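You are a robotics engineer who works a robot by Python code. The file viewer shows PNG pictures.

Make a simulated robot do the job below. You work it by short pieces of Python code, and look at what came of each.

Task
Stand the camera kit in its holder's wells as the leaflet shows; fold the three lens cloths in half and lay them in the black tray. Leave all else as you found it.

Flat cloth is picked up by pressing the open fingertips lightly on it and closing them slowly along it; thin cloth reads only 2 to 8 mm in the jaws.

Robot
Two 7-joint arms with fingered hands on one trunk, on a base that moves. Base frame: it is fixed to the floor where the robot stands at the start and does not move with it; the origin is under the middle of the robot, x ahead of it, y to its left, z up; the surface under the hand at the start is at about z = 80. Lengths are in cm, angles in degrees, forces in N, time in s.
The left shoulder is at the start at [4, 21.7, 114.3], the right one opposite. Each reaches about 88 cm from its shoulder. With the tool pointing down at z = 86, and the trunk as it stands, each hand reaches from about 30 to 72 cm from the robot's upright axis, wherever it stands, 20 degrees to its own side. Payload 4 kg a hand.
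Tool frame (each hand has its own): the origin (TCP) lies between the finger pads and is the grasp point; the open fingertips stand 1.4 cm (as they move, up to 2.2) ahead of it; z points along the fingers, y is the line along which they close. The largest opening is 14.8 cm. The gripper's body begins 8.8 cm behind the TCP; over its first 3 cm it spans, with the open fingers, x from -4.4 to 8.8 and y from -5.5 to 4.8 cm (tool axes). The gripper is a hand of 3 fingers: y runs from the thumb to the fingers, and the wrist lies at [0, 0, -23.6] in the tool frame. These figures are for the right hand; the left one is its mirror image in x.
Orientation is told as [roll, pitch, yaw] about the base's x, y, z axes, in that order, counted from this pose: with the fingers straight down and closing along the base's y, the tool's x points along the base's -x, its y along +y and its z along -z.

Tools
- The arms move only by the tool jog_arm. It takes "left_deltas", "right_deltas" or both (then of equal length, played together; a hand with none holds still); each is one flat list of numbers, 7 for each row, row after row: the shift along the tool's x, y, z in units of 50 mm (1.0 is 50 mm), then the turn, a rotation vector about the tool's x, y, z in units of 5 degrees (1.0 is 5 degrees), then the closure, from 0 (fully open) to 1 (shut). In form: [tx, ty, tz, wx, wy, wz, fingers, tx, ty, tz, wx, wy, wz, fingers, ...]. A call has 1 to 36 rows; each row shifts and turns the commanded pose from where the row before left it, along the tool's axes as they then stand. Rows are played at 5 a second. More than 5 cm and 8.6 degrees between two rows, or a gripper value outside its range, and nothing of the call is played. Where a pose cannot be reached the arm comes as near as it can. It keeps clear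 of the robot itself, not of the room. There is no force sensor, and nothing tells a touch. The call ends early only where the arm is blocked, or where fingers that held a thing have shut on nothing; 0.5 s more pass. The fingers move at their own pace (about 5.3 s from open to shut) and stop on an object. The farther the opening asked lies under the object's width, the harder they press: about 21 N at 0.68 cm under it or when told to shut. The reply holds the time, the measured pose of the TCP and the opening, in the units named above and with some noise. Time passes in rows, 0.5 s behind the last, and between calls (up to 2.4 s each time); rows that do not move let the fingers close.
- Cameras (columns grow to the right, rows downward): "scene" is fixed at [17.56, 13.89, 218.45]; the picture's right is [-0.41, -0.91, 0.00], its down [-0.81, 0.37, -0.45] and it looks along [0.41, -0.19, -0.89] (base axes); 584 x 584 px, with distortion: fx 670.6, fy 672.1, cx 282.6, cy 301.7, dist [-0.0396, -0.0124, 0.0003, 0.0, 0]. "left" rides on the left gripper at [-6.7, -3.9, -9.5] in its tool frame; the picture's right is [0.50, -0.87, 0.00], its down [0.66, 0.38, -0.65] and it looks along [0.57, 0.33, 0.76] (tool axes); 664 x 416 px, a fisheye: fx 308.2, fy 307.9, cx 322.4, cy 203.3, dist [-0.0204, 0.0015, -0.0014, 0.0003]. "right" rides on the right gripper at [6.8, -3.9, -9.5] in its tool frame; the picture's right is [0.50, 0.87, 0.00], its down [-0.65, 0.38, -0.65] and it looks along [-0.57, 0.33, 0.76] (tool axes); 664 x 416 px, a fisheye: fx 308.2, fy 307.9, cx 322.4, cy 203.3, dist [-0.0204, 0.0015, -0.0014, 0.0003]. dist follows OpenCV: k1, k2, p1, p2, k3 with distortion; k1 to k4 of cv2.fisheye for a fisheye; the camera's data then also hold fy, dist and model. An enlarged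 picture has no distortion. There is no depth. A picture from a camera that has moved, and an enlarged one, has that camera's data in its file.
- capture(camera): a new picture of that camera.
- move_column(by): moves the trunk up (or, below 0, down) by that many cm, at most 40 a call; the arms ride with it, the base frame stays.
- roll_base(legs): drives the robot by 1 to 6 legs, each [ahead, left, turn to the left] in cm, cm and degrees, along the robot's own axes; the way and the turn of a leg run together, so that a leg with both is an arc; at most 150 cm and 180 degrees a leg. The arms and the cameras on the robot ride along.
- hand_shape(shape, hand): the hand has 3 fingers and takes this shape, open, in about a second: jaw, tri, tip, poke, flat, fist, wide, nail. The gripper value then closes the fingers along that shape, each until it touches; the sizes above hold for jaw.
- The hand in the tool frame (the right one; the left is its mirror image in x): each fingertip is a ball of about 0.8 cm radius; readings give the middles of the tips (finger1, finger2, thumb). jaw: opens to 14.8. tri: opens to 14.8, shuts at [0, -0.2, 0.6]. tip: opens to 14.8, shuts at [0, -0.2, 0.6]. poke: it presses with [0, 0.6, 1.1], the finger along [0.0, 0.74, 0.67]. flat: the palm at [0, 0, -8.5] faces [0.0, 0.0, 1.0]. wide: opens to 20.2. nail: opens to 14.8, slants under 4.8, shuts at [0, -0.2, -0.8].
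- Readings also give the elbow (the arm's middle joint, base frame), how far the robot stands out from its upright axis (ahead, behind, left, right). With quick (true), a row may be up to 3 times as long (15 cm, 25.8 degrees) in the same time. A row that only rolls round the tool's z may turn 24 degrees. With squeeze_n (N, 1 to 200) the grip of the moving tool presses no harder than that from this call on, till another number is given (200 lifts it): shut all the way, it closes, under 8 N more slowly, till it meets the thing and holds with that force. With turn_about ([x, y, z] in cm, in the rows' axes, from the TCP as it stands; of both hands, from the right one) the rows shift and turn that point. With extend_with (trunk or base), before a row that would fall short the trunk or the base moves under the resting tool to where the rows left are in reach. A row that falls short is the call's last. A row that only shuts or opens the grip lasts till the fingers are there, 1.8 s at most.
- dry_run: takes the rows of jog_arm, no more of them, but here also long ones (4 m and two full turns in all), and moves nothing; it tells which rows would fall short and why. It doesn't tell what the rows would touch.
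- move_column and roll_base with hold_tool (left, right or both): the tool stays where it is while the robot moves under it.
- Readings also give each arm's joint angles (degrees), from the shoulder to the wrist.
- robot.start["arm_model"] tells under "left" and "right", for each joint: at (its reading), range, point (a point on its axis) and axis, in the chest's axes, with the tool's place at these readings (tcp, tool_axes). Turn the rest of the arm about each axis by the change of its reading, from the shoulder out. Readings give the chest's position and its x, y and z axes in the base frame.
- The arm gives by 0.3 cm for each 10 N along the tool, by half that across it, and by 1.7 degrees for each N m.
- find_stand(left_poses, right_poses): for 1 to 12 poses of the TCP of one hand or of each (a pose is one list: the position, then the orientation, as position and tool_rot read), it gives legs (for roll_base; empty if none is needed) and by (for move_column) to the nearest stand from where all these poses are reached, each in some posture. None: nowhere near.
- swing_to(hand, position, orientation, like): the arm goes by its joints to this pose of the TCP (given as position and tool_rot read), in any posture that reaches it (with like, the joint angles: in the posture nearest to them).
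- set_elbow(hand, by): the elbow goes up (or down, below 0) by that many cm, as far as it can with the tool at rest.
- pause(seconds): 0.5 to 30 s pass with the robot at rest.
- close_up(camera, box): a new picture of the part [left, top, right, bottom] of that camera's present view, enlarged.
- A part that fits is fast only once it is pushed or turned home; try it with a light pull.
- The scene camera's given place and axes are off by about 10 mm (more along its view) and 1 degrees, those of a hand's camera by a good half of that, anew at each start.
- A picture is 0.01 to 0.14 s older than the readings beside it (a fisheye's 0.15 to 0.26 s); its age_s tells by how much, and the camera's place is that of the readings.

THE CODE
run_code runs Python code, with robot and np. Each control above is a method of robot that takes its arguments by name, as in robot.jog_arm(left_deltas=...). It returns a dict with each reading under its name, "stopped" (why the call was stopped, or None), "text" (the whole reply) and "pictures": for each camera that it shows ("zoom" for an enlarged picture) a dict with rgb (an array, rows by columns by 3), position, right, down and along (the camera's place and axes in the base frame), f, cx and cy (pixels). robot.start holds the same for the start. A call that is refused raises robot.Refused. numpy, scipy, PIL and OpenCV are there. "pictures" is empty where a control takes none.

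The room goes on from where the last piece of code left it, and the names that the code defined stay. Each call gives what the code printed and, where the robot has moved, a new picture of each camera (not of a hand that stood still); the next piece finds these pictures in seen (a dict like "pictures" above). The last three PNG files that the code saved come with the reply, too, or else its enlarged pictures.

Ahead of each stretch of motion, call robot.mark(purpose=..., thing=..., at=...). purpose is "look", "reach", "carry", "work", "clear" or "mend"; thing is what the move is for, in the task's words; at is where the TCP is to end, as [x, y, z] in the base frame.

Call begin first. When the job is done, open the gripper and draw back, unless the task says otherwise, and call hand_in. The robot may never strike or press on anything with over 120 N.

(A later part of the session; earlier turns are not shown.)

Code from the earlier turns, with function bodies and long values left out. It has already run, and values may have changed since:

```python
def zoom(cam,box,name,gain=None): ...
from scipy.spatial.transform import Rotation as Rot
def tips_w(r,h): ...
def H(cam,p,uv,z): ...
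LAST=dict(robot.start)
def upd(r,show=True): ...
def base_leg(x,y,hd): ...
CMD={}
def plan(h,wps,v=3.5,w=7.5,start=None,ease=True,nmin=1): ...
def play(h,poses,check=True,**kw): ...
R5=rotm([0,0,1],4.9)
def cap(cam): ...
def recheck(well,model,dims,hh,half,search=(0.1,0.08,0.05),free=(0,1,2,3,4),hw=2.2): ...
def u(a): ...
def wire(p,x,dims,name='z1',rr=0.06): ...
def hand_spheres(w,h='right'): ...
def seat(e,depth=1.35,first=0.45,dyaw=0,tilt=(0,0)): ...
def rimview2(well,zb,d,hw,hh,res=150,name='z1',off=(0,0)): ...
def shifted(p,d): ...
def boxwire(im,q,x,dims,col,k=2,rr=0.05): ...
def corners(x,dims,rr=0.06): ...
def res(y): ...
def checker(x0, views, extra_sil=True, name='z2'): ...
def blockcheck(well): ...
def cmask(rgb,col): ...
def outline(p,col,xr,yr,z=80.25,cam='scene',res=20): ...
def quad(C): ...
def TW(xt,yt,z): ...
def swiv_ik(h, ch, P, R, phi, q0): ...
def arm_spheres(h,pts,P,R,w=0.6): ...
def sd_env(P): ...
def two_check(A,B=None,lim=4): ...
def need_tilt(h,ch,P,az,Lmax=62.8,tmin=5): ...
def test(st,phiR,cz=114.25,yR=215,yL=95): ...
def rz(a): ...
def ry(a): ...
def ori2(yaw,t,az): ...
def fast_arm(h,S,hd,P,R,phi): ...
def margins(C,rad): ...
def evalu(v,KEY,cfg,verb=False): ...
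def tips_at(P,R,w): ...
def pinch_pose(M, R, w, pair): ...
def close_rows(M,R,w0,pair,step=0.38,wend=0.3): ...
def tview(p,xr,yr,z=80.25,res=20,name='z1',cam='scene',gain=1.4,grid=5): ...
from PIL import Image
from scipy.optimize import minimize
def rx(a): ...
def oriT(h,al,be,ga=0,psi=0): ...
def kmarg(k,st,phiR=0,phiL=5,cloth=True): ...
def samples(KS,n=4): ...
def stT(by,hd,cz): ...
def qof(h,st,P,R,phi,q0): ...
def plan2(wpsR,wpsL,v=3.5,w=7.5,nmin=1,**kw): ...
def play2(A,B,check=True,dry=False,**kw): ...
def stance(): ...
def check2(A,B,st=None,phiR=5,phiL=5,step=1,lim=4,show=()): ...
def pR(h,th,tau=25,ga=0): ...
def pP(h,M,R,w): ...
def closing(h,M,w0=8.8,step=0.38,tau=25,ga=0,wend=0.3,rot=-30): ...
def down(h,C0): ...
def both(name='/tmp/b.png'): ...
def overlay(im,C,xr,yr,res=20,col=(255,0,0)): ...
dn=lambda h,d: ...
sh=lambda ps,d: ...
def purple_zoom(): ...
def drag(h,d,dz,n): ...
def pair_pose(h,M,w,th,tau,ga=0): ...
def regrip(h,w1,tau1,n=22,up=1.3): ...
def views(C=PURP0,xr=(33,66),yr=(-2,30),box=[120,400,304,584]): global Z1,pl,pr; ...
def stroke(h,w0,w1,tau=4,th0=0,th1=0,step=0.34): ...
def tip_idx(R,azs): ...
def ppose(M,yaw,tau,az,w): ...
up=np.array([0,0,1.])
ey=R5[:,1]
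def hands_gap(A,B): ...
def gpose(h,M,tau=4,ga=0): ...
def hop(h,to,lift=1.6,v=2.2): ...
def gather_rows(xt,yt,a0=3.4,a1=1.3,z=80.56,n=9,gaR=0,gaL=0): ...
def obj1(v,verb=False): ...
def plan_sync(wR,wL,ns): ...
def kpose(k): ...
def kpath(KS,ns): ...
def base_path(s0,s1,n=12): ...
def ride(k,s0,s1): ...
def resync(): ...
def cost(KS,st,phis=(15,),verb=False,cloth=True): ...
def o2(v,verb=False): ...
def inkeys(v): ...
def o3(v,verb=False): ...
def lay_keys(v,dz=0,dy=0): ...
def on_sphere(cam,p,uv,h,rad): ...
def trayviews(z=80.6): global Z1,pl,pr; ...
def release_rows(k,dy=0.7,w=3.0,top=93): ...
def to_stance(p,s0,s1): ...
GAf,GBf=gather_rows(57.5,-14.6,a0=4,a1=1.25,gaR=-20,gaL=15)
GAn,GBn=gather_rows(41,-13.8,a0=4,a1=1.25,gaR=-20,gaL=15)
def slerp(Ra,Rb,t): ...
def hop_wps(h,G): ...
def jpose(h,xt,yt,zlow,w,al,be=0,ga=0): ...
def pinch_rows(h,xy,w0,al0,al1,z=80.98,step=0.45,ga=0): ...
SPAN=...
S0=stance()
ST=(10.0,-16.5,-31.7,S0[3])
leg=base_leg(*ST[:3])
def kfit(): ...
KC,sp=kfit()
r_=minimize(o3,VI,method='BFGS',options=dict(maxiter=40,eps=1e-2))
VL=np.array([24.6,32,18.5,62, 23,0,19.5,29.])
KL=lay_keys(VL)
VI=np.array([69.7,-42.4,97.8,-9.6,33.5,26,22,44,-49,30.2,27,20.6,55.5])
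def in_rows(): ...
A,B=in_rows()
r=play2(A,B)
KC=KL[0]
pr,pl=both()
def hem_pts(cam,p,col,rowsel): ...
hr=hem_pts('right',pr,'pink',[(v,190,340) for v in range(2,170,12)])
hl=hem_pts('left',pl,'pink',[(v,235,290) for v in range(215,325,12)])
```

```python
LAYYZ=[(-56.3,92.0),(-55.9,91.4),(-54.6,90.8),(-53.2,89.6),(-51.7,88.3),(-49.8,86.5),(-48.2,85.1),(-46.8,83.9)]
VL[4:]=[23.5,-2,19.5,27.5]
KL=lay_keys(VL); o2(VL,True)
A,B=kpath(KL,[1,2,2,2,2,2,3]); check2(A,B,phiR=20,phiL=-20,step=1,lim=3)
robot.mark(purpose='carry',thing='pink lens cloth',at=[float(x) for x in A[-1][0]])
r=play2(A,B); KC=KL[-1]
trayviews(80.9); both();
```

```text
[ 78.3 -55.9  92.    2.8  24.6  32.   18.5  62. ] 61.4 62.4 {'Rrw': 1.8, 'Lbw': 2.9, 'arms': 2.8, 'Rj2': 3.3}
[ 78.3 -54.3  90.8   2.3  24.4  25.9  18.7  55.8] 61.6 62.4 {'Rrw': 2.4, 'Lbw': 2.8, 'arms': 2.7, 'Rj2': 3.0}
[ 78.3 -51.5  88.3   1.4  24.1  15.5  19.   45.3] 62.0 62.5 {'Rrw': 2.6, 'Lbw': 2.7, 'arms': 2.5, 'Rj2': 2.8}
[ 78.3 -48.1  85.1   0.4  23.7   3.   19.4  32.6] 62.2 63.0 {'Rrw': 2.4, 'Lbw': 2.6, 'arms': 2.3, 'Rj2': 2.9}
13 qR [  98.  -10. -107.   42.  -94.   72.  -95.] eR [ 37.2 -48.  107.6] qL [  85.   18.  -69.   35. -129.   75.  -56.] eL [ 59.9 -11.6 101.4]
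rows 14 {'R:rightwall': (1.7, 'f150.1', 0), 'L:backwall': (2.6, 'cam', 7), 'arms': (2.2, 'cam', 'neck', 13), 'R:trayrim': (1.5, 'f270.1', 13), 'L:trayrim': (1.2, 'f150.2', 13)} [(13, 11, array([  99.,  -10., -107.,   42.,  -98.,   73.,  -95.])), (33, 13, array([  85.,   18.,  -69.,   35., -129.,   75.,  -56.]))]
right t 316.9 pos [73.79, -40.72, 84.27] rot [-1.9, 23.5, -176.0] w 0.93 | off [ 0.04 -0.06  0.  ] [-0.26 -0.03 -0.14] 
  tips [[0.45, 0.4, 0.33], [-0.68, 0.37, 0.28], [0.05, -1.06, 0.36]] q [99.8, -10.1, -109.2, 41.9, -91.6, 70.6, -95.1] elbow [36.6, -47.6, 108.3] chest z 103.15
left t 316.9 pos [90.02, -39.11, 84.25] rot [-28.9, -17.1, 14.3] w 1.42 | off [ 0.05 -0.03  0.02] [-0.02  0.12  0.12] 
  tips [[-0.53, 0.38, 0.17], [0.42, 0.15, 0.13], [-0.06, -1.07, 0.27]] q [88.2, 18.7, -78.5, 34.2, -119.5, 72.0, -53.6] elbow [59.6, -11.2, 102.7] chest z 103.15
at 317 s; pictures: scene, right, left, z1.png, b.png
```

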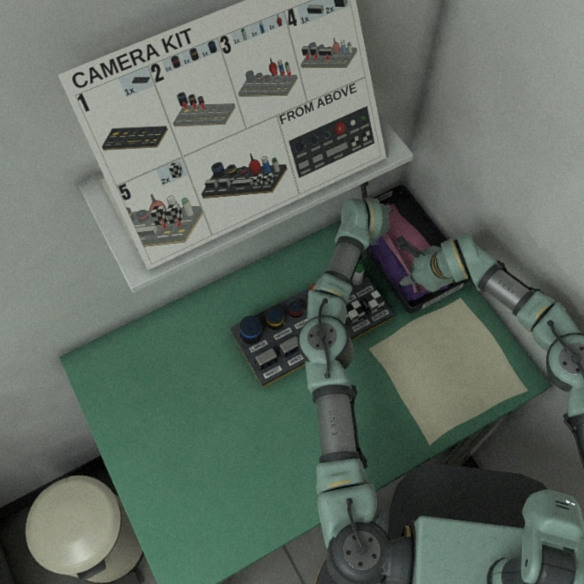

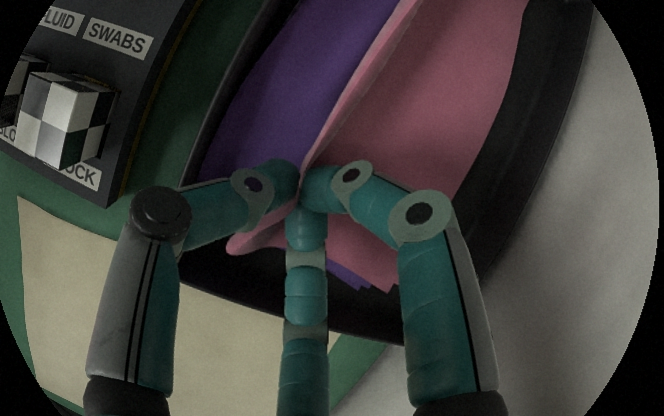

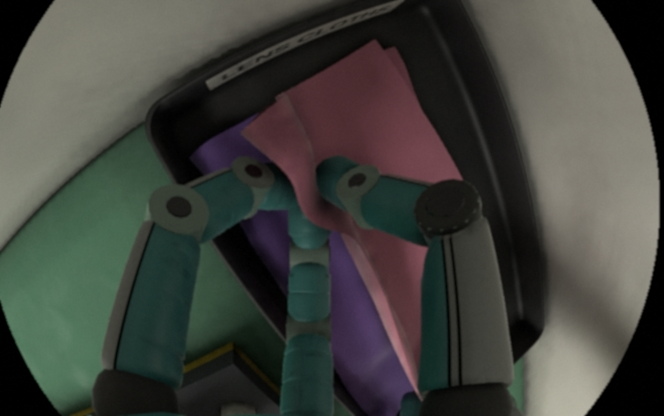

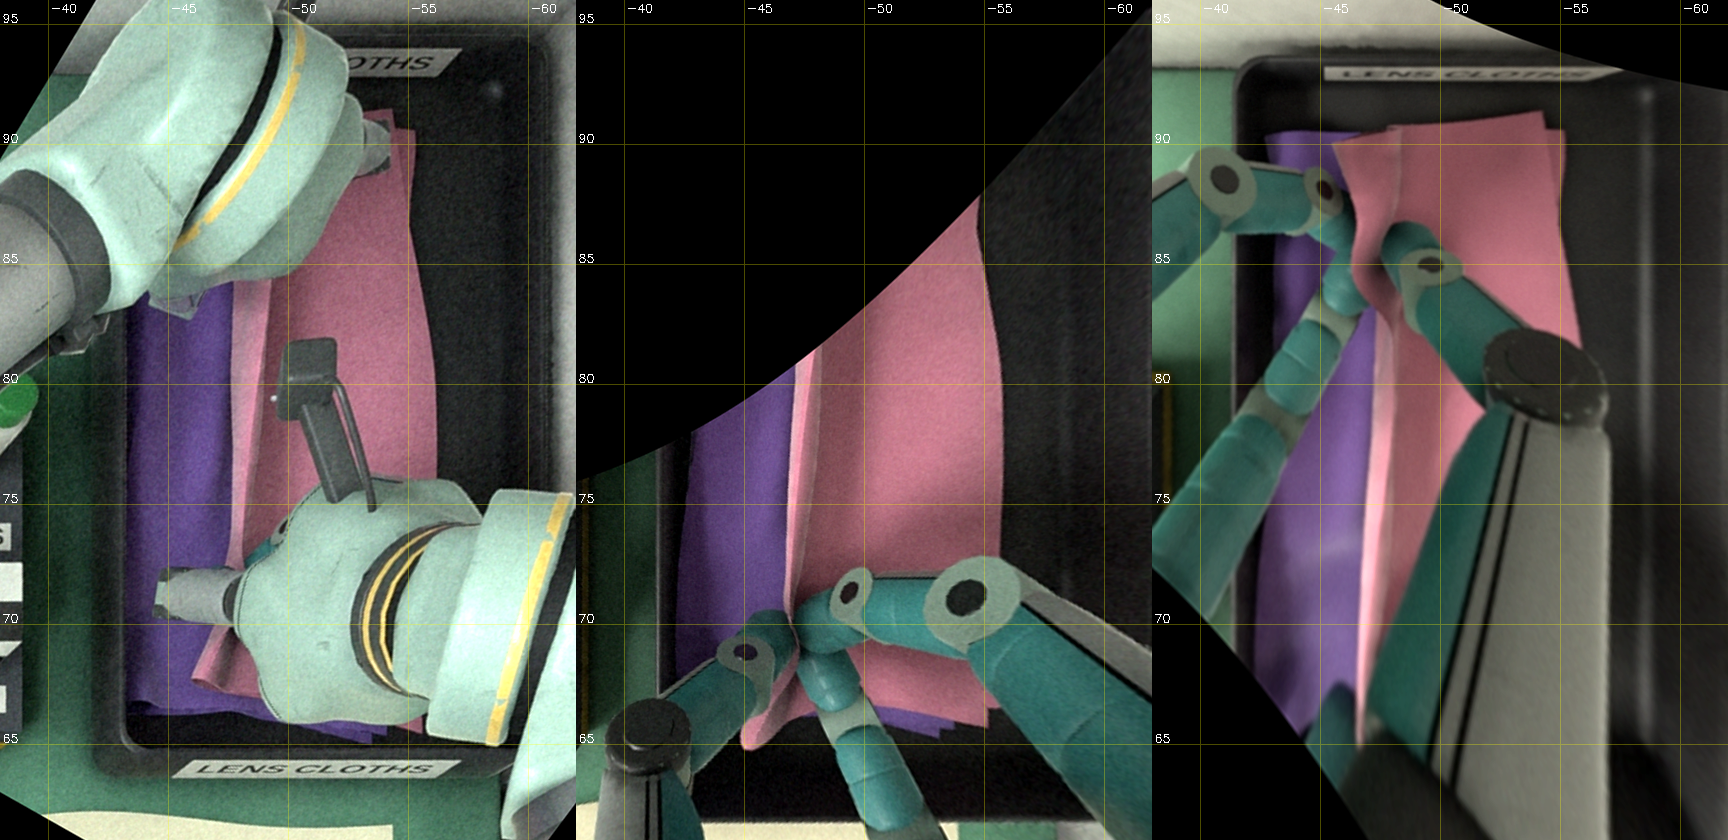

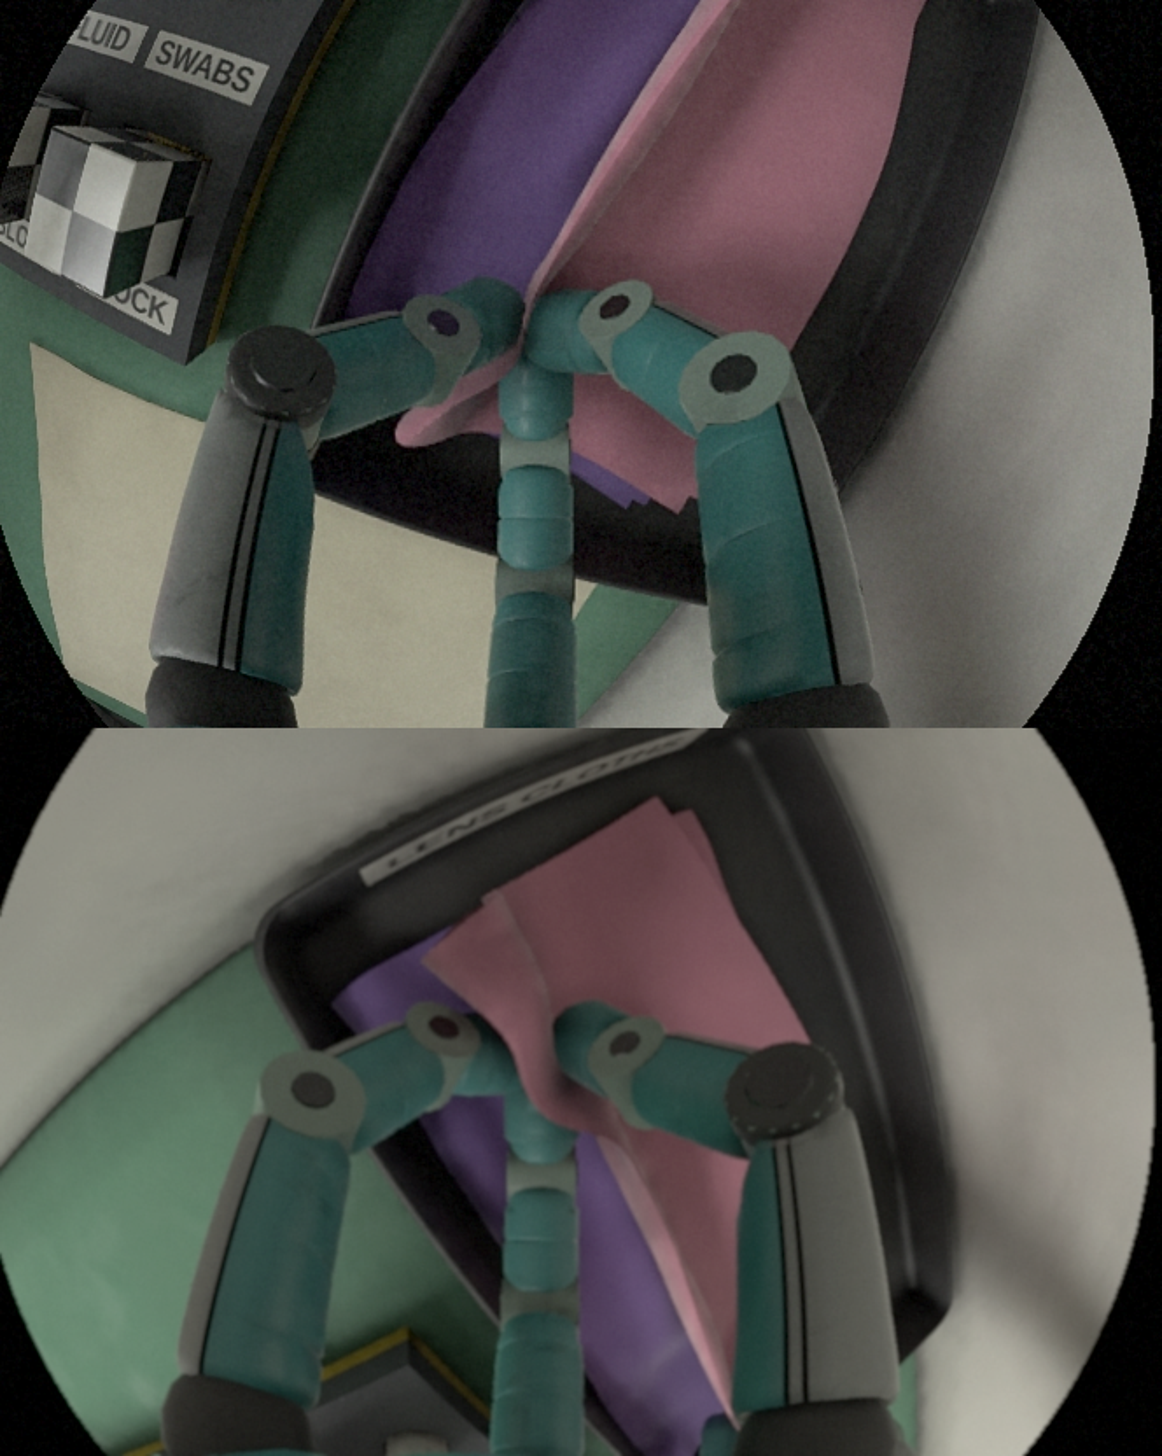

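```python
A,B,ks=release_rows(KC,dy=0.6)
robot.mark(purpose='clear',thing='pink lens cloth',at=[float(x) for x in A[-1][0]])
r=play2(A,B); KC=ks[-1]
trayviews(81.0); both();
```

```text
right t 320.3 pos [71.41, -38.08, 93.56] rot [-1.9, 23.6, -176.1] w 3.14 | off [-0.03 -0.03 -0.01] [-0.25 -0.13 -0.24] 
  tips [[1.95, 1.06, 0.62], [-2.04, 1.17, 0.53], [-0.07, -2.26, 0.56]] q [110.5, -8.2, -107.1, 50.3, -90.1, 77.1, -91.3] elbow [34.8, -47.9, 114.9] chest z 103.15
left t 320.3 pos [87.63, -36.49, 93.53] rot [-28.8, -17.2, 14.2] w 2.94 | off [-0.03 -0.02 -0.  ] [0.1  0.05 0.05] 
  tips [[-2.05, 1.19, 0.65], [1.98, 1.21, 0.53], [-0.04, -2.33, 0.6]] q [96.9, 26.7, -81.7, 50.4, -121.1, 82.5, -48.0] elbow [60.5, -6.1, 107.8] chest z 103.15
at 320 s; pictures: scene, right, left, z1.png, b.png
```

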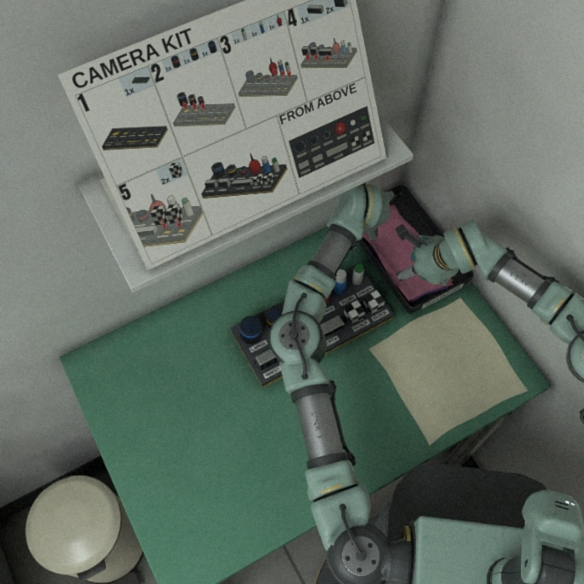

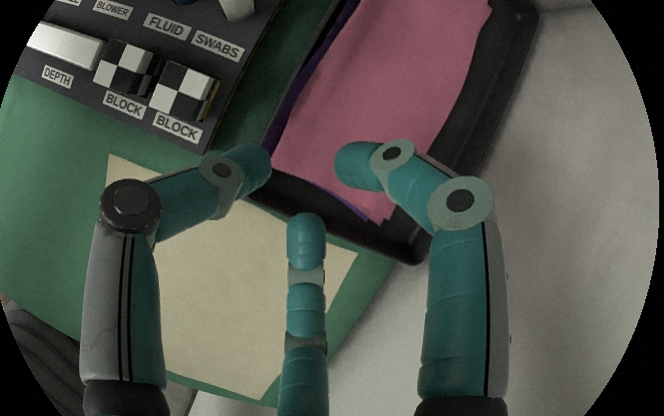

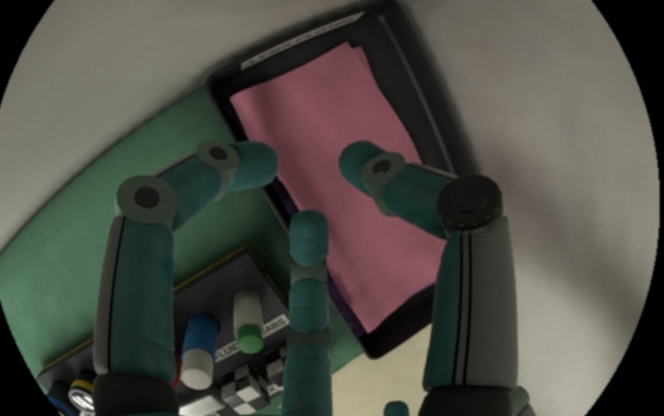

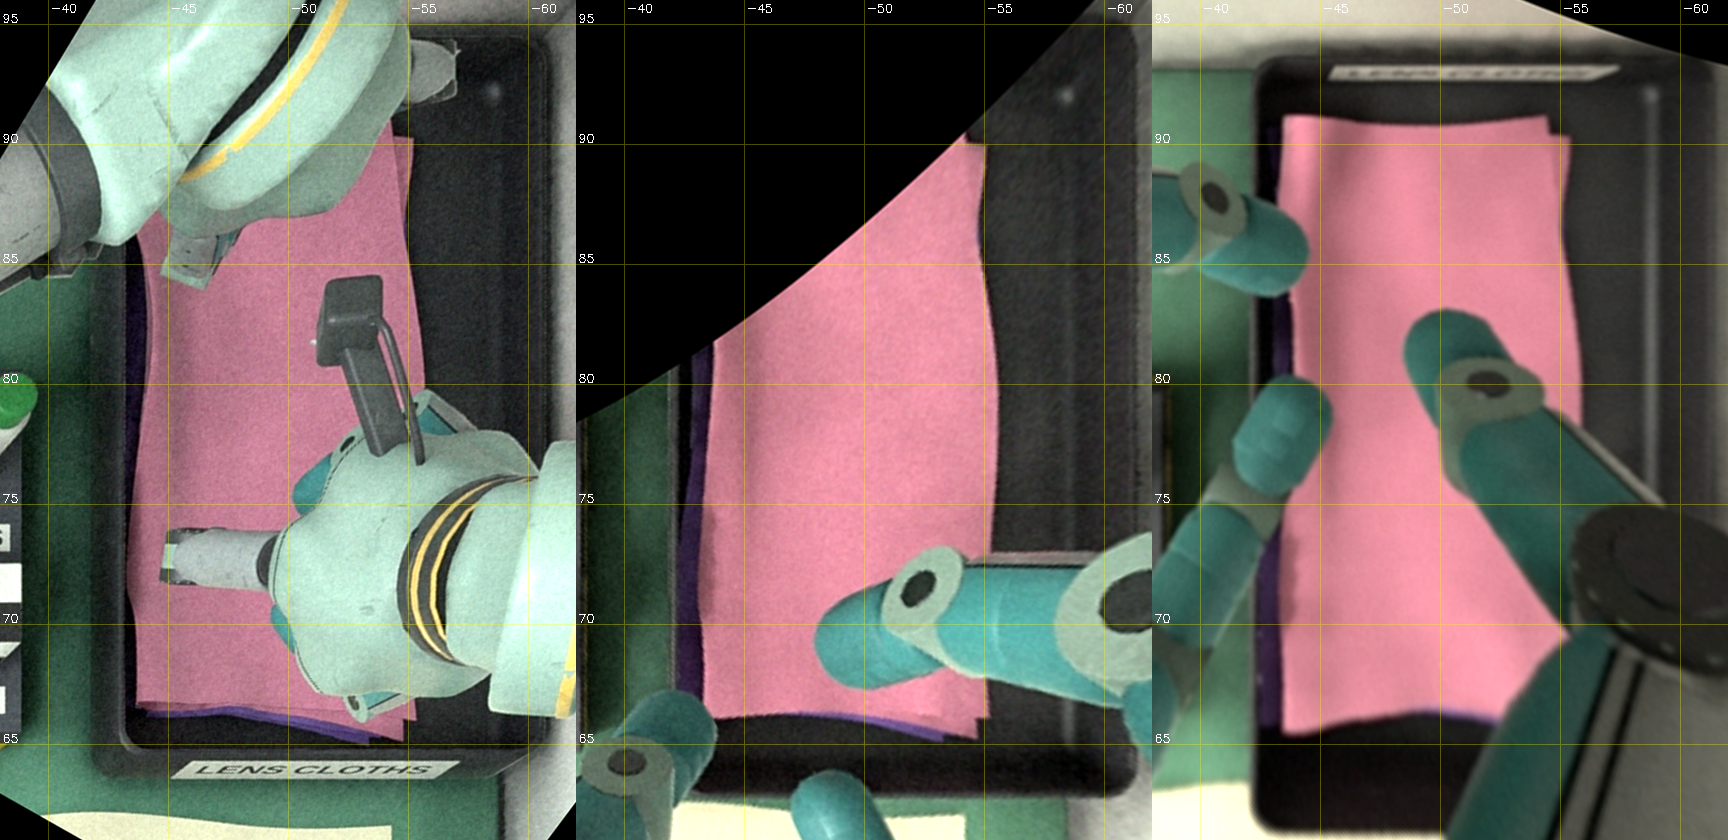

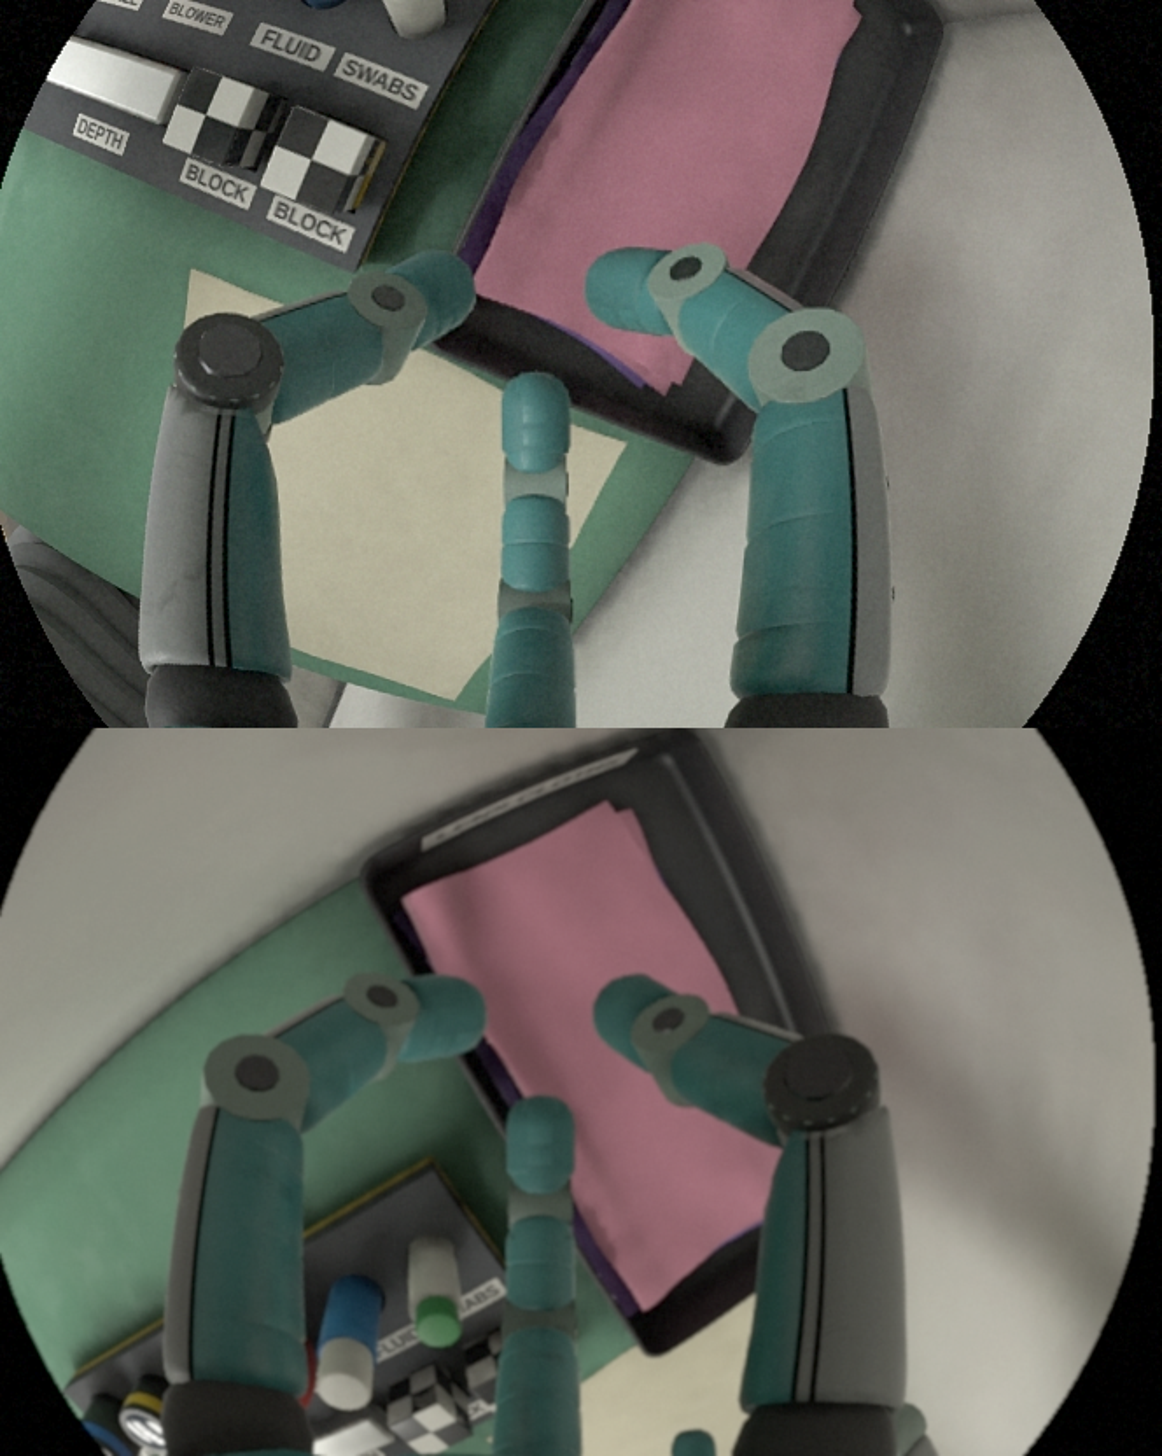

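```python
SN=stance(); SY=(0.8,-14.3,-12.5,SN[3])
DR=ori2(5,3,275); ip=tip_idx(DR,(35,155))
def dpose(yt,z): return (pinch_pose(TW(49.3,yt,z),DR,14.8,ip),DR,0.0)
D0=dpose(-34.3,80.55); print(D0[0]@R5,(tips_at(*D0[:2],14.8)@R5).round(1))
# right hand waits over the tray's front end, left goes to the yellow cloth
RW=(TW(67.5,-45.5,96),oriT('right',24,3),0.0)
wR=[(TW(67.8,-44.3,94.5),None,0.6),(TW(67.6,-45,95.7),RW[1],0.3),RW,RW]
wL=[(TW(79,-34,95.8),slerp(CMD['left'][1],DR,0.2),0.6),(TW(65,-26.5,93.5),slerp(CMD['left'][1],DR,0.65),0.3),(TW(51.5,-33,86),DR,0.05),(D0[0]+2.5*up,DR,0.0)]
A,B=plan_sync(wR,wL,[5,6,6,4]); check2(A,B,phiR=30,phiL=0,show=(5,10,15)); print(hands_gap(A,B))
for s in base_path(SN,SY,4): check2([A[-1]],[B[-1]],st=s,phiR=25)
print('drag'); check2([RW]*3,[D0,dpose(-20,80.55),dpose(-6.6,80.55)],st=SY,phiR=25,show=(0,))
for nm,(A_,B_) in dict(far=(GAf,GBf),near=(GAn,GBn)).items():
    print(nm); check2(A_,B_,st=SY,phiR=20,step=3)
```

```text
[ 49.31 -38.36  81.36] [[ 42.2 -34.3  80.6]
 [ 56.4 -34.3  80.6]
 [ 49.3 -46.6  81.2]]
5 qR [ 112.   -9. -111.   49.  -86.   76.  -93.] eR [ 35.2 -47.7 115.9] qL [ 108.   45.  -94.   81. -114.   92.  -41.] eL [ 60.2   5.8 111.6]
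10 qR [ 113.   -9. -110.   51.  -91.   78.  -92.] eR [ 35.  -47.5 116.5] qL [ 111.   53.  -95.  106. -114.  105.  -31.] eL [ 59.   10.6 111.8]
15 qR [ 113.   -9. -110.   51.  -90.   79.  -93.] eR [ 34.9 -47.7 116.7] qL [  99.   40.  -88.  118. -118.  110.  -10.] eL [ 61.3   1.8 108.2]
20 qR [ 113.   -9. -110.   51.  -90.   79.  -93.] eR [ 34.9 -47.7 116.7] qL [  94.   27.  -88.  110. -122.  109.   -5.] eL [ 61.2  -6.3 106. ]
rows 21 {'R:rightwall': (2.7, 'elbow', 0), 'arms': (1.8, 'fore', 'wrist', 20), 'L:shelf': (2.4, 'wrist', 5), 'L:parts': (1.8, 'f30.0', 8)} [(14, 0, array([ 111.,   -9., -111.,   50.,  -85.,   75.,  -92.])), (26, 14, array([ 101.,   43.,  -89.,  118., -117.,  109.,  -13.]))]
(2.1, 'wrist', 'wrist')
0 qR [ 112.   -8. -105.   51.  -96.   81.  -93.] eR [ 35.1 -48.1 115.9] qL [  98.   27.  -93.  110. -116.  103.   -3.] eL [ 61.   -6.2 108.1]
rows 1 {'R:rightwall': (2.3, 'elbow', 0), 'arms': (1.8, 'fore', 'wrist', 0)} [(15, 0, array([ 112.,   -8., -105.,   51.,  -96.,   81.,  -93.])), (34, 0, array([  98.,   27.,  -93.,  110., -116.,  103.,   -3.]))]
0 qR [ 111.   -4. -107.   48.  -96.   82.  -95.] eR [ 34.8 -47.4 115.6] qL [  97.   21.  -93.  100. -116.  103.  -11.] eL [ 57.2  -5.3 107.8]
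rows 1 {'R:rightwall': (3.1, 'elbow', 0), 'arms': (1.6, 'fore', 'wrist', 0)} [(19, 0, array([ 111.,   -4., -107.,   48.,  -96.,   82.,  -95.])), (44, 0, array([  97.,   21.,  -93.,  100., -116.,  103.,  -11.]))]
0 qR [ 110.   -1. -109.   45.  -95.   82.  -97.] eR [ 34.6 -46.6 115.2] qL [  97.   14.  -93.   90. -116.  104.  -20.] eL [ 53.1  -4.9 107.6]
rows 1 {'R:rightwall': (4.0, 'elbow', 0), 'arms': (1.4, 'fore', 'wrist', 0)} [(22, 0, array([ 110.,   -1., -109.,   45.,  -95.,   82.,  -97.])), (37, 0, array([  97.,   14.,  -93.,   90., -116.,  104.,  -20.]))]
0 qR [ 110.    2. -111.   41.  -95.   83.  -99.] eR [ 34.4 -45.7 114.8] qL [  96.    7.  -93.   78. -116.  105.  -29.] eL [ 48.8  -5.1 107.3]
rows 1 {'arms': (1.1, 'fore', 'wrist', 0)} [(25, 0, array([ 110.,    2., -111.,   41.,  -95.,   83.,  -99.])), (30, 0, array([  96.,    7.,  -93.,   78., -116.,  105.,  -29.]))]
0 qR [ 109.    5. -113.   37.  -94.   84. -102.] eR [ 34.2 -44.6 114.4] qL [  96.   -2.  -92.   65. -117.  106.  -39.] eL [ 44.2  -6.1 107. ]
rows 1 {'arms': (0.9, 'fore', 'wrist', 0)} [(28, 0, array([ 109.,    5., -113.,   37.,  -94.,   84., -102.])), (21, 0, array([  96.,   -2.,  -92.,   65., -117.,  106.,  -39.]))]
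drag
0 qR [ 109.    5. -113.   37.  -94.   84. -102.] eR [ 34.2 -44.6 114.4] qL [  94.   -1.  -94.   66. -117.  103.  -38.] eL [ 44.3  -6.  105.5]
2 qR [ 109.    5. -113.   37.  -94.   84. -102.] eR [ 34.2 -44.6 114.4] qL [  97.   43.  -97.  112. -117.  100.  -35.] eL [ 42.5  21.7 106.5]
rows 3 {'arms': (2.8, 'fore', 'wrist', 0)} [(28, 0, array([ 109.,    5., -113.,   37.,  -94.,   84., -102.])), (22, 0, array([  94.,   -1.,  -94.,   66., -117.,  103.,  -38.]))]
far
9 qR [ 100.   -9. -106.   55. -105.  103.  -58.] eR [ 36.5 -35.9 108.5] qL [  97.   43.  -97.   98. -122.  111.  -40.] eL [ 42.3  21.9 106.4]
rows 10 {'R:holder': (4.0, 'f30.0', 0), 'arms': (0.7, 'f270.0', 'f270.0', 9)} [(14, 9, array([ 100.,   -9., -106.,   55., -105.,  103.,  -58.])), (42, 0, array([  97.,   47.,  -98.,   99., -122.,  111.,  -42.]))]
near
9 qR [ 105.    4. -104.  105. -105.   93.  -18.] eR [ 34.9 -44.2 112.4] qL [  99.   49.  -97.  135. -118.  108.   -7.] eL [ 40.6  25.  107.2]
rows 10 {'R:rightwall': (3.9, 'elbow', 0), 'arms': (0.7, 'f270.0', 'f270.0', 9)} [(27, 9, array([ 105.,    4., -104.,  105., -105.,   93.,  -18.])), (7, 0, array([ 100.,   54.,  -99.,  137., -119.,  108.,  -10.]))]
at 320 s; pictures: none, as the robot has not moved
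```

```python
DR=ori2(5,7,275); ip=tip_idx(DR,(35,155))
D0=dpose(-33.7,80.55); DH=D0[0]+3.5*up+1.2*ey
wL=[(TW(79,-33.5,96),slerp(CMD['left'][1],DR,0.2),0.6),(TW(65,-25.5,93.8),slerp(CMD['left'][1],DR,0.65),0.3),(TW(51.5,-32,87),DR,0.05),(DH,DR,0.0)]
A,B=plan_sync(wR,wL,[5,6,6,4]); check2(A,B,phiR=30,phiL=0); check2([A[-1]],[B[-1]],st=SY,phiR=25)
robot.mark(purpose='reach',thing='yellow lens cloth',at=[float(x) for x in D0[0]])
r=play2(A,B)
if not r['stopped']:
    leg=base_leg(*SY[:3]); print(leg)
    r=upd(robot.roll_base(legs=[leg],hold_tool='both'),False); print(r['stopped'],LAST['time'],LAST['robot x, y, heading'],LAST['chest position'],LAST['right_elbow'],LAST['left_elbow'])
    print([np.round(np.array(LAST[h+'_position'])-CMD[h][0],2) for h in('right','left')],LAST['left_tool_rot'],LAST['left_joint angles'],LAST['right_joint angles']); resync()
```

```text
20 qR [ 113.   -9. -110.   51.  -90.   79.  -93.] eR [ 34.9 -47.7 116.7] qL [  96.   32.  -88.  116. -120.  105.   -2.] eL [ 61.5  -3.1 106.9]
rows 21 {'R:rightwall': (2.7, 'elbow', 0), 'arms': (3.3, 'cam', 'neck', 0), 'L:shelf': (2.4, 'wrist', 5), 'L:parts': (2.0, 'f30.0', 7)} [(14, 0, array([ 111.,   -9., -111.,   50.,  -85.,   75.,  -92.])), (23, 14, array([ 103.,   47.,  -89.,  121., -115.,  104.,  -11.]))]
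0 qR [ 109.    5. -113.   37.  -94.   84. -102.] eR [ 34.2 -44.6 114.4] qL [  97.    5.  -92.   74. -113.  101.  -34.] eL [ 45.1  -2.2 107.8]
rows 1 {'arms': (2.7, 'fore', 'wrist', 0)} [(28, 0, array([ 109.,    5., -113.,   37.,  -94.,   84., -102.])), (28, 0, array([  97.,    5.,  -92.,   74., -113.,  101.,  -34.]))]
right t 325.8 pos [71.05, -39.54, 95.99] rot [3.4, 24.0, -173.8] w 14.8 | off [-0.09  0.03 -0.01] [-0.1  -0.05 -0.08] 
  tips [[7.12, 4.1, 0.59], [-7.19, 4.11, 0.63], [-0.05, -8.24, 0.63]] q [113.8, -8.2, -108.8, 50.8, -91.5, 79.2, -92.5] elbow [34.2, -47.5, 116.8] chest z 103.12
left t 325.8 pos [52.3, -32.17, 85.09] rot [-7.1, 0.0, 4.9] w 14.77 | off [ 0.06 -0.02 -0.06] [-0.1  -0.01 -0.1 ] 
  tips [[-7.15, 4.12, 0.49], [7.06, 4.12, 0.61], [-0.04, -8.16, 0.51]] q [94.2, 31.8, -84.5, 115.9, -122.2, 108.5, -3.7] elbow [61.1, -3.0, 105.9] chest z 103.12
[-9.562049028335949, -1.520905893726783, 19.1]
None 329.3 [0.56, -14.43, -12.6] [1.28, -14.46, 103.12] [33.8, -44.2, 114.7] [44.8, -2.3, 107.3]
[array([ 0.31, -0.16,  0.  ]), array([ 0.3 , -0.18, -0.09])] [-6.8, 0.0, 5.3] [96.5, 4.1, -89.8, 73.2, -116.3, 103.3, -35.2] [110.1, 4.8, -114.0, 36.4, -92.2, 83.2, -102.8]
at 329 s; pictures: scene, right, left
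```

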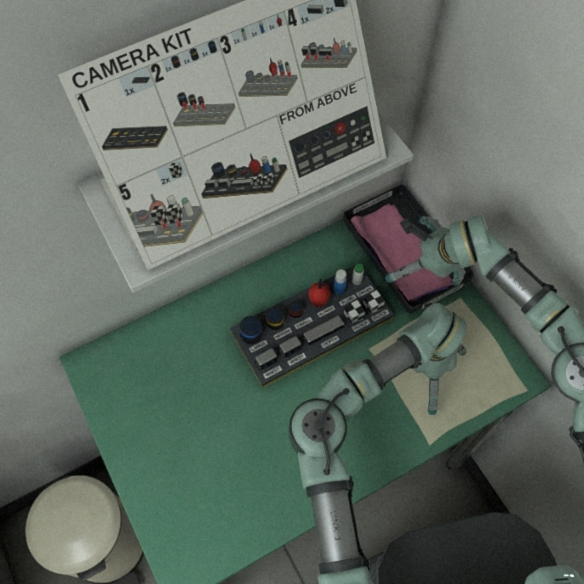

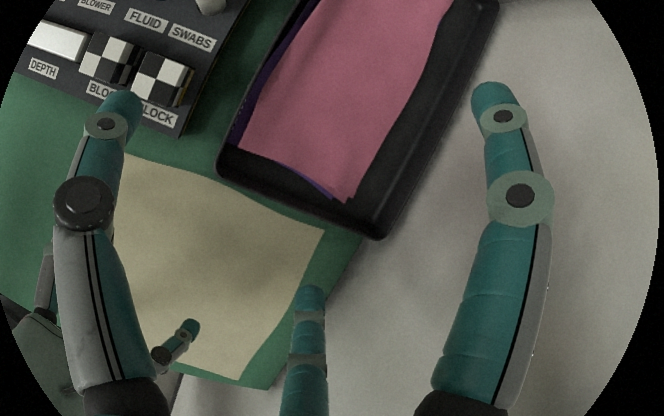

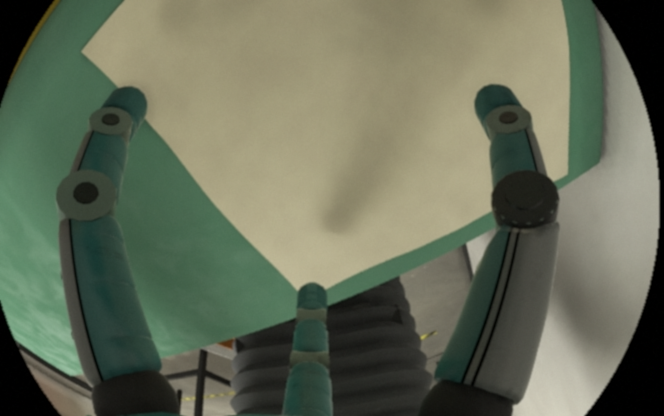

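```python
A=plan('left',[(D0[0]+0.8*up,DR,0),(D0[0],DR,0)],v=1.3)+[D0]
A+=[dpose(-33.7+d,80.55) for d in np.cumsum([0.25,0.5,0.7,0.9,1,1,1,0.8,0.55,0.3])]
robot.mark(purpose='carry',thing='yellow lens cloth',at=[float(x) for x in dpose(-6,80.55)[0]])
r=play('left',A); print((tips_w(LAST,'left')@R5).round(2))
pl=cap('left'); Z1=robot.close_up(camera='scene',box=[330,290,540,500])['pictures']['zoom']
xr,yr=(33,66),(-57,-17)
Image.fromarray(np.hstack([tview(p,xr,yr,cam=c,name=None,gain=g) for p,c,g in ((Z1,'scene',1.4),(pl,'left',1.1))])).save('/tmp/z1.png')
```

```text
left t 332.9 pos [51.7, -26.54, 81.86] rot [-6.7, 0.0, 5.3] w 14.8 | off [-0.05 -0.17  0.21] [0.3  0.03 0.3 ] 
  tips [[-7.13, 4.14, 0.64], [7.06, 4.12, 0.61], [-0.04, -8.16, 0.51]] q [93.5, 14.1, -90.9, 87.2, -117.9, 100.2, -29.8] elbow [45.9, 3.9, 105.4] chest z 103.12
[[ 56.35 -26.77  80.74]
 [ 42.16 -26.89  80.77]
 [ 49.34 -39.02  82.31]]
at 333 s; pictures: scene, left, z1.png
```

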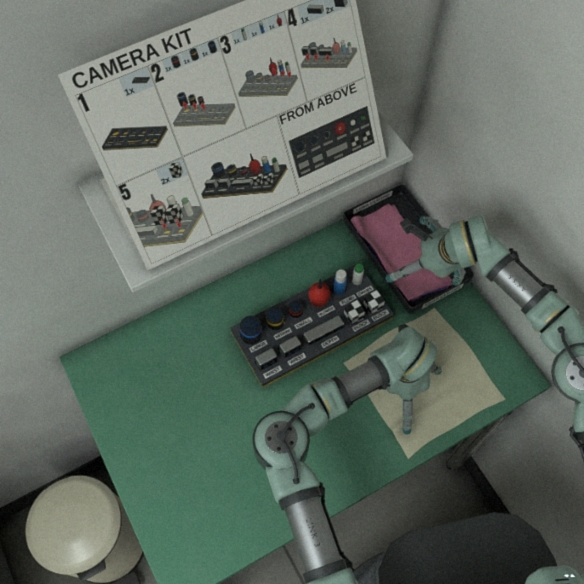

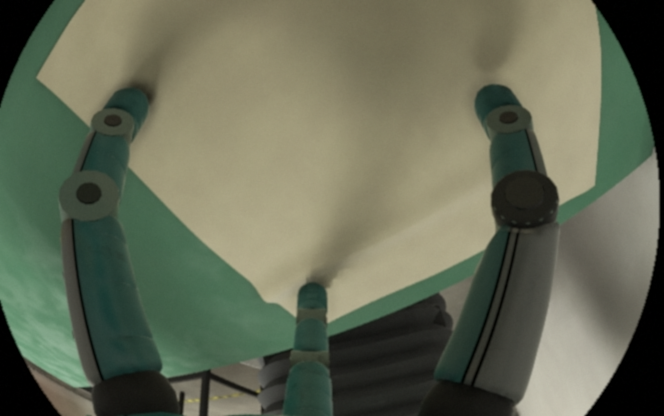

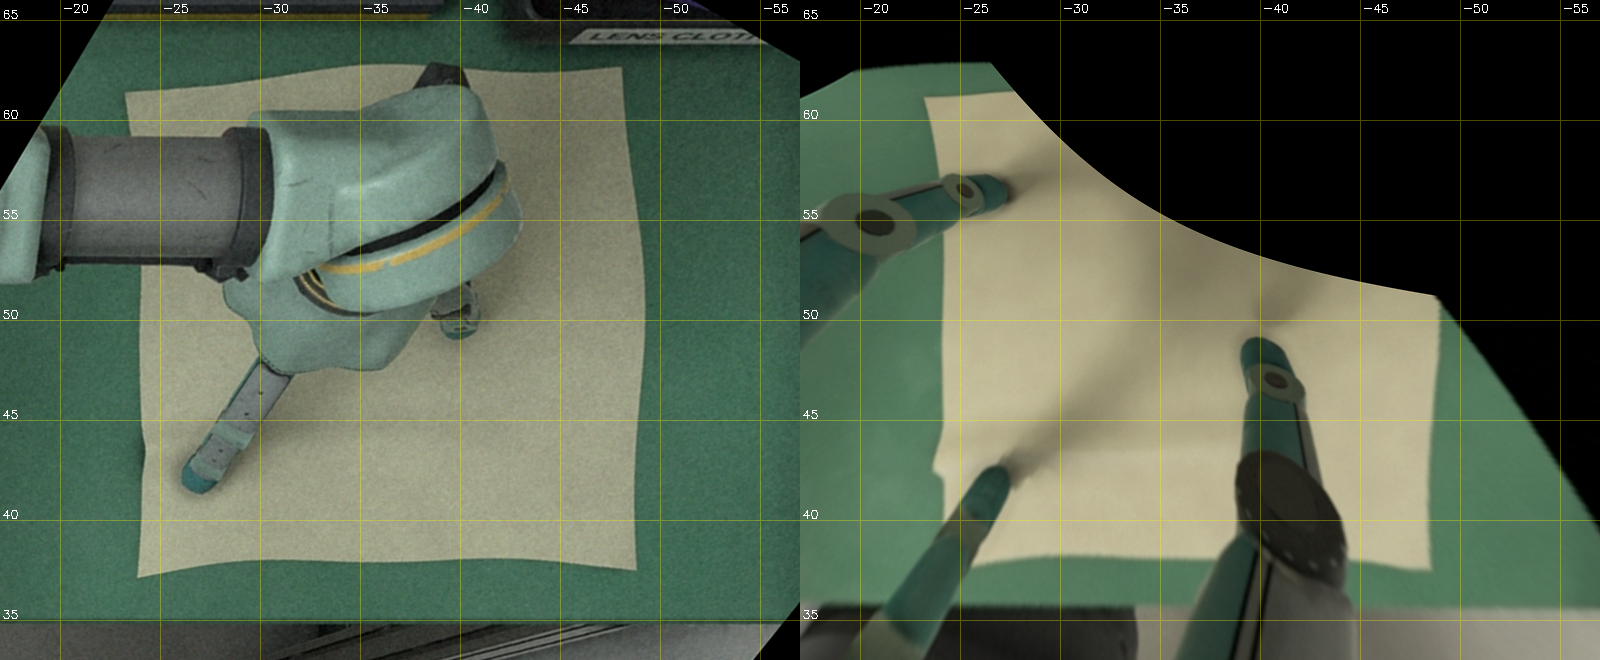

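```python
A=[dpose(-26.7+d,80.52) for d in np.cumsum([0.3,0.6,0.9,1.1,1.2,1.2,1.2,1.2,1.1,0.8,0.4])]
r=play('left',A); print((tips_w(LAST,'left')@R5).round(2))
pl=cap('left'); Z1=robot.close_up(camera='scene',box=[290,305,500,515])['pictures']['zoom']
xr,yr=(33,66),(-47,-7)
Image.fromarray(np.hstack([tview(p,xr,yr,cam=c,name=None,gain=g) for p,c,g in ((Z1,'scene',1.4),(pl,'left',1.1))])).save('/tmp/z1.png')
```

```text
left t 335.9 pos [50.87, -16.51, 81.87] rot [-6.8, -0.2, 5.2] w 14.74 | off [-0.02 -0.1   0.25] [ 0.22 -0.18  0.2 ] 
  tips [[-7.01, 4.11, 0.6], [7.12, 4.04, 0.54], [-0.04, -8.16, 0.51]] q [93.3, 29.8, -90.3, 103.2, -118.7, 100.9, -30.0] elbow [45.1, 13.9, 105.1] chest z 103.13
[[ 56.27 -16.75  80.81]
 [ 42.14 -16.88  80.83]
 [ 49.35 -28.96  82.33]]
at 336 s; pictures: scene, left, z1.png
```

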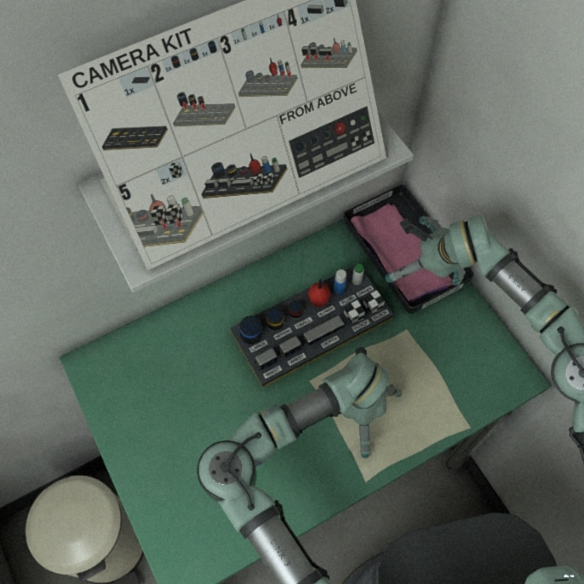

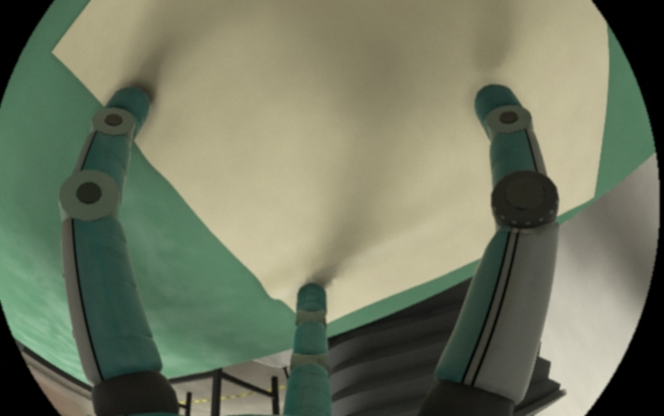

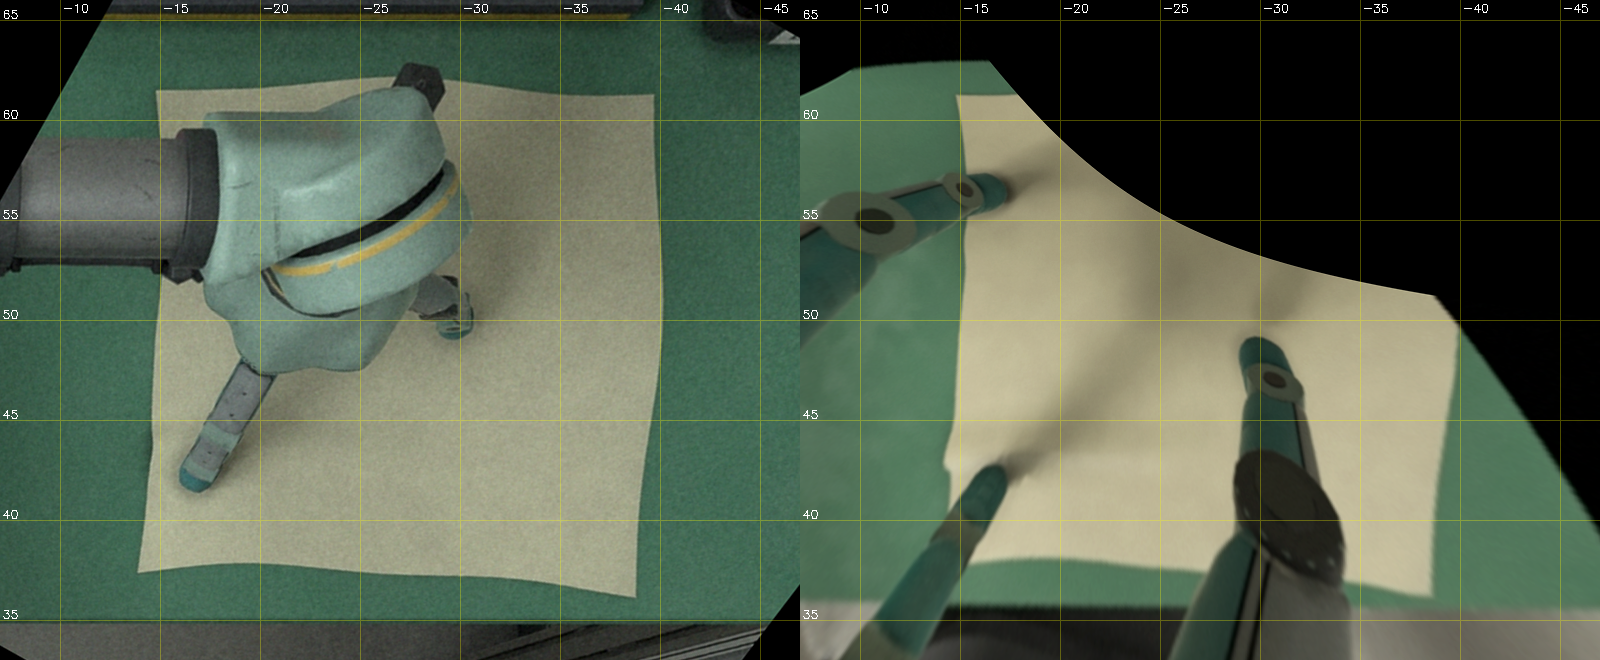

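```python
B=[dpose(-16.9,81.5),dpose(-18.2,81.8),dpose(-19.5,81.4),dpose(-19.7,80.7),dpose(-19.7,80.52)]
B+=[dpose(-19.7+d,80.52) for d in np.cumsum([0.3,0.6,0.9,1.1,1.2,1.2,1.2,1.2,1.2,1.2,1.1,0.9,0.6,0.3])]
RG=gpose('right',np.zeros(3),ga=-20)[1]; RH=(TW(55.2,-30,87),RG,0.0)
A=plan_sync([(CMD['right'][0],None,0),(TW(60.5,-39,92.5),slerp(CMD['right'][1],RG,0.55),0),RH],[(None,None,None)]*3,[5,7,7])[0]
print(len(A),len(B),hands_gap(A,B)); check2(A,B,phiR=25,phiL=5)
robot.mark(purpose='carry',thing='yellow lens cloth',at=[float(x) for x in B[-1][0]])
r=play2(A,B)
pr,pl=cap('right'),cap('left'); Z1=robot.close_up(camera='scene',box=[245,340,430,525])['pictures']['zoom']
xr,yr=(33,66),(-30,2)
Image.fromarray(np.hstack([tview(p,xr,yr,cam=c,name=None,gain=g) for p,c,g in ((Z1,'scene',1.4),(pr,'right',1.2),(pl,'left',1.1))])).save('/tmp/z1.png')
```

```text
19 19 (7.0, 'f270.1', 'cam')
18 qR [ 106.   -3. -110.   55. -100.  105.  -67.] eR [ 35.3 -39.8 112.5] qL [  97.   46.  -97.  112. -114.   95.  -35.] eL [ 41.5  23.  106.5]
rows 19 {} [(20, 18, array([ 106.,   -3., -110.,   55., -100.,  105.,  -67.])), (32, 18, array([  97.,   46.,  -97.,  112., -114.,   95.,  -35.]))]
right t 341.3 pos [57.45, -25.03, 86.99] rot [4.0, 0.0, 165.1] w 14.8 | off [-0.11  0.15 -0.01] [0.  0.  0.1] 
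  tips [[7.12, 4.1, 0.59], [-7.19, 4.11, 0.63], [-0.05, -8.24, 0.63]] q [110.2, -3.2, -117.0, 57.6, -90.1, 98.8, -64.9] elbow [34.6, -39.2, 114.5] chest z 103.13
left t 341.3 pos [49.98, -6.41, 81.86] rot [-6.6, -0.1, 5.4] w 14.78 | off [-0.06  0.04  0.24] [ 0.41 -0.06  0.4 ] 
  tips [[-7.07, 4.19, 0.63], [7.19, 4.2, 0.57], [-0.04, -8.16, 0.51]] q [94.4, 45.4, -91.6, 113.2, -117.5, 100.6, -35.3] elbow [41.6, 23.2, 105.3] chest z 103.13
at 341 s; pictures: scene, right, left, z1.png
```

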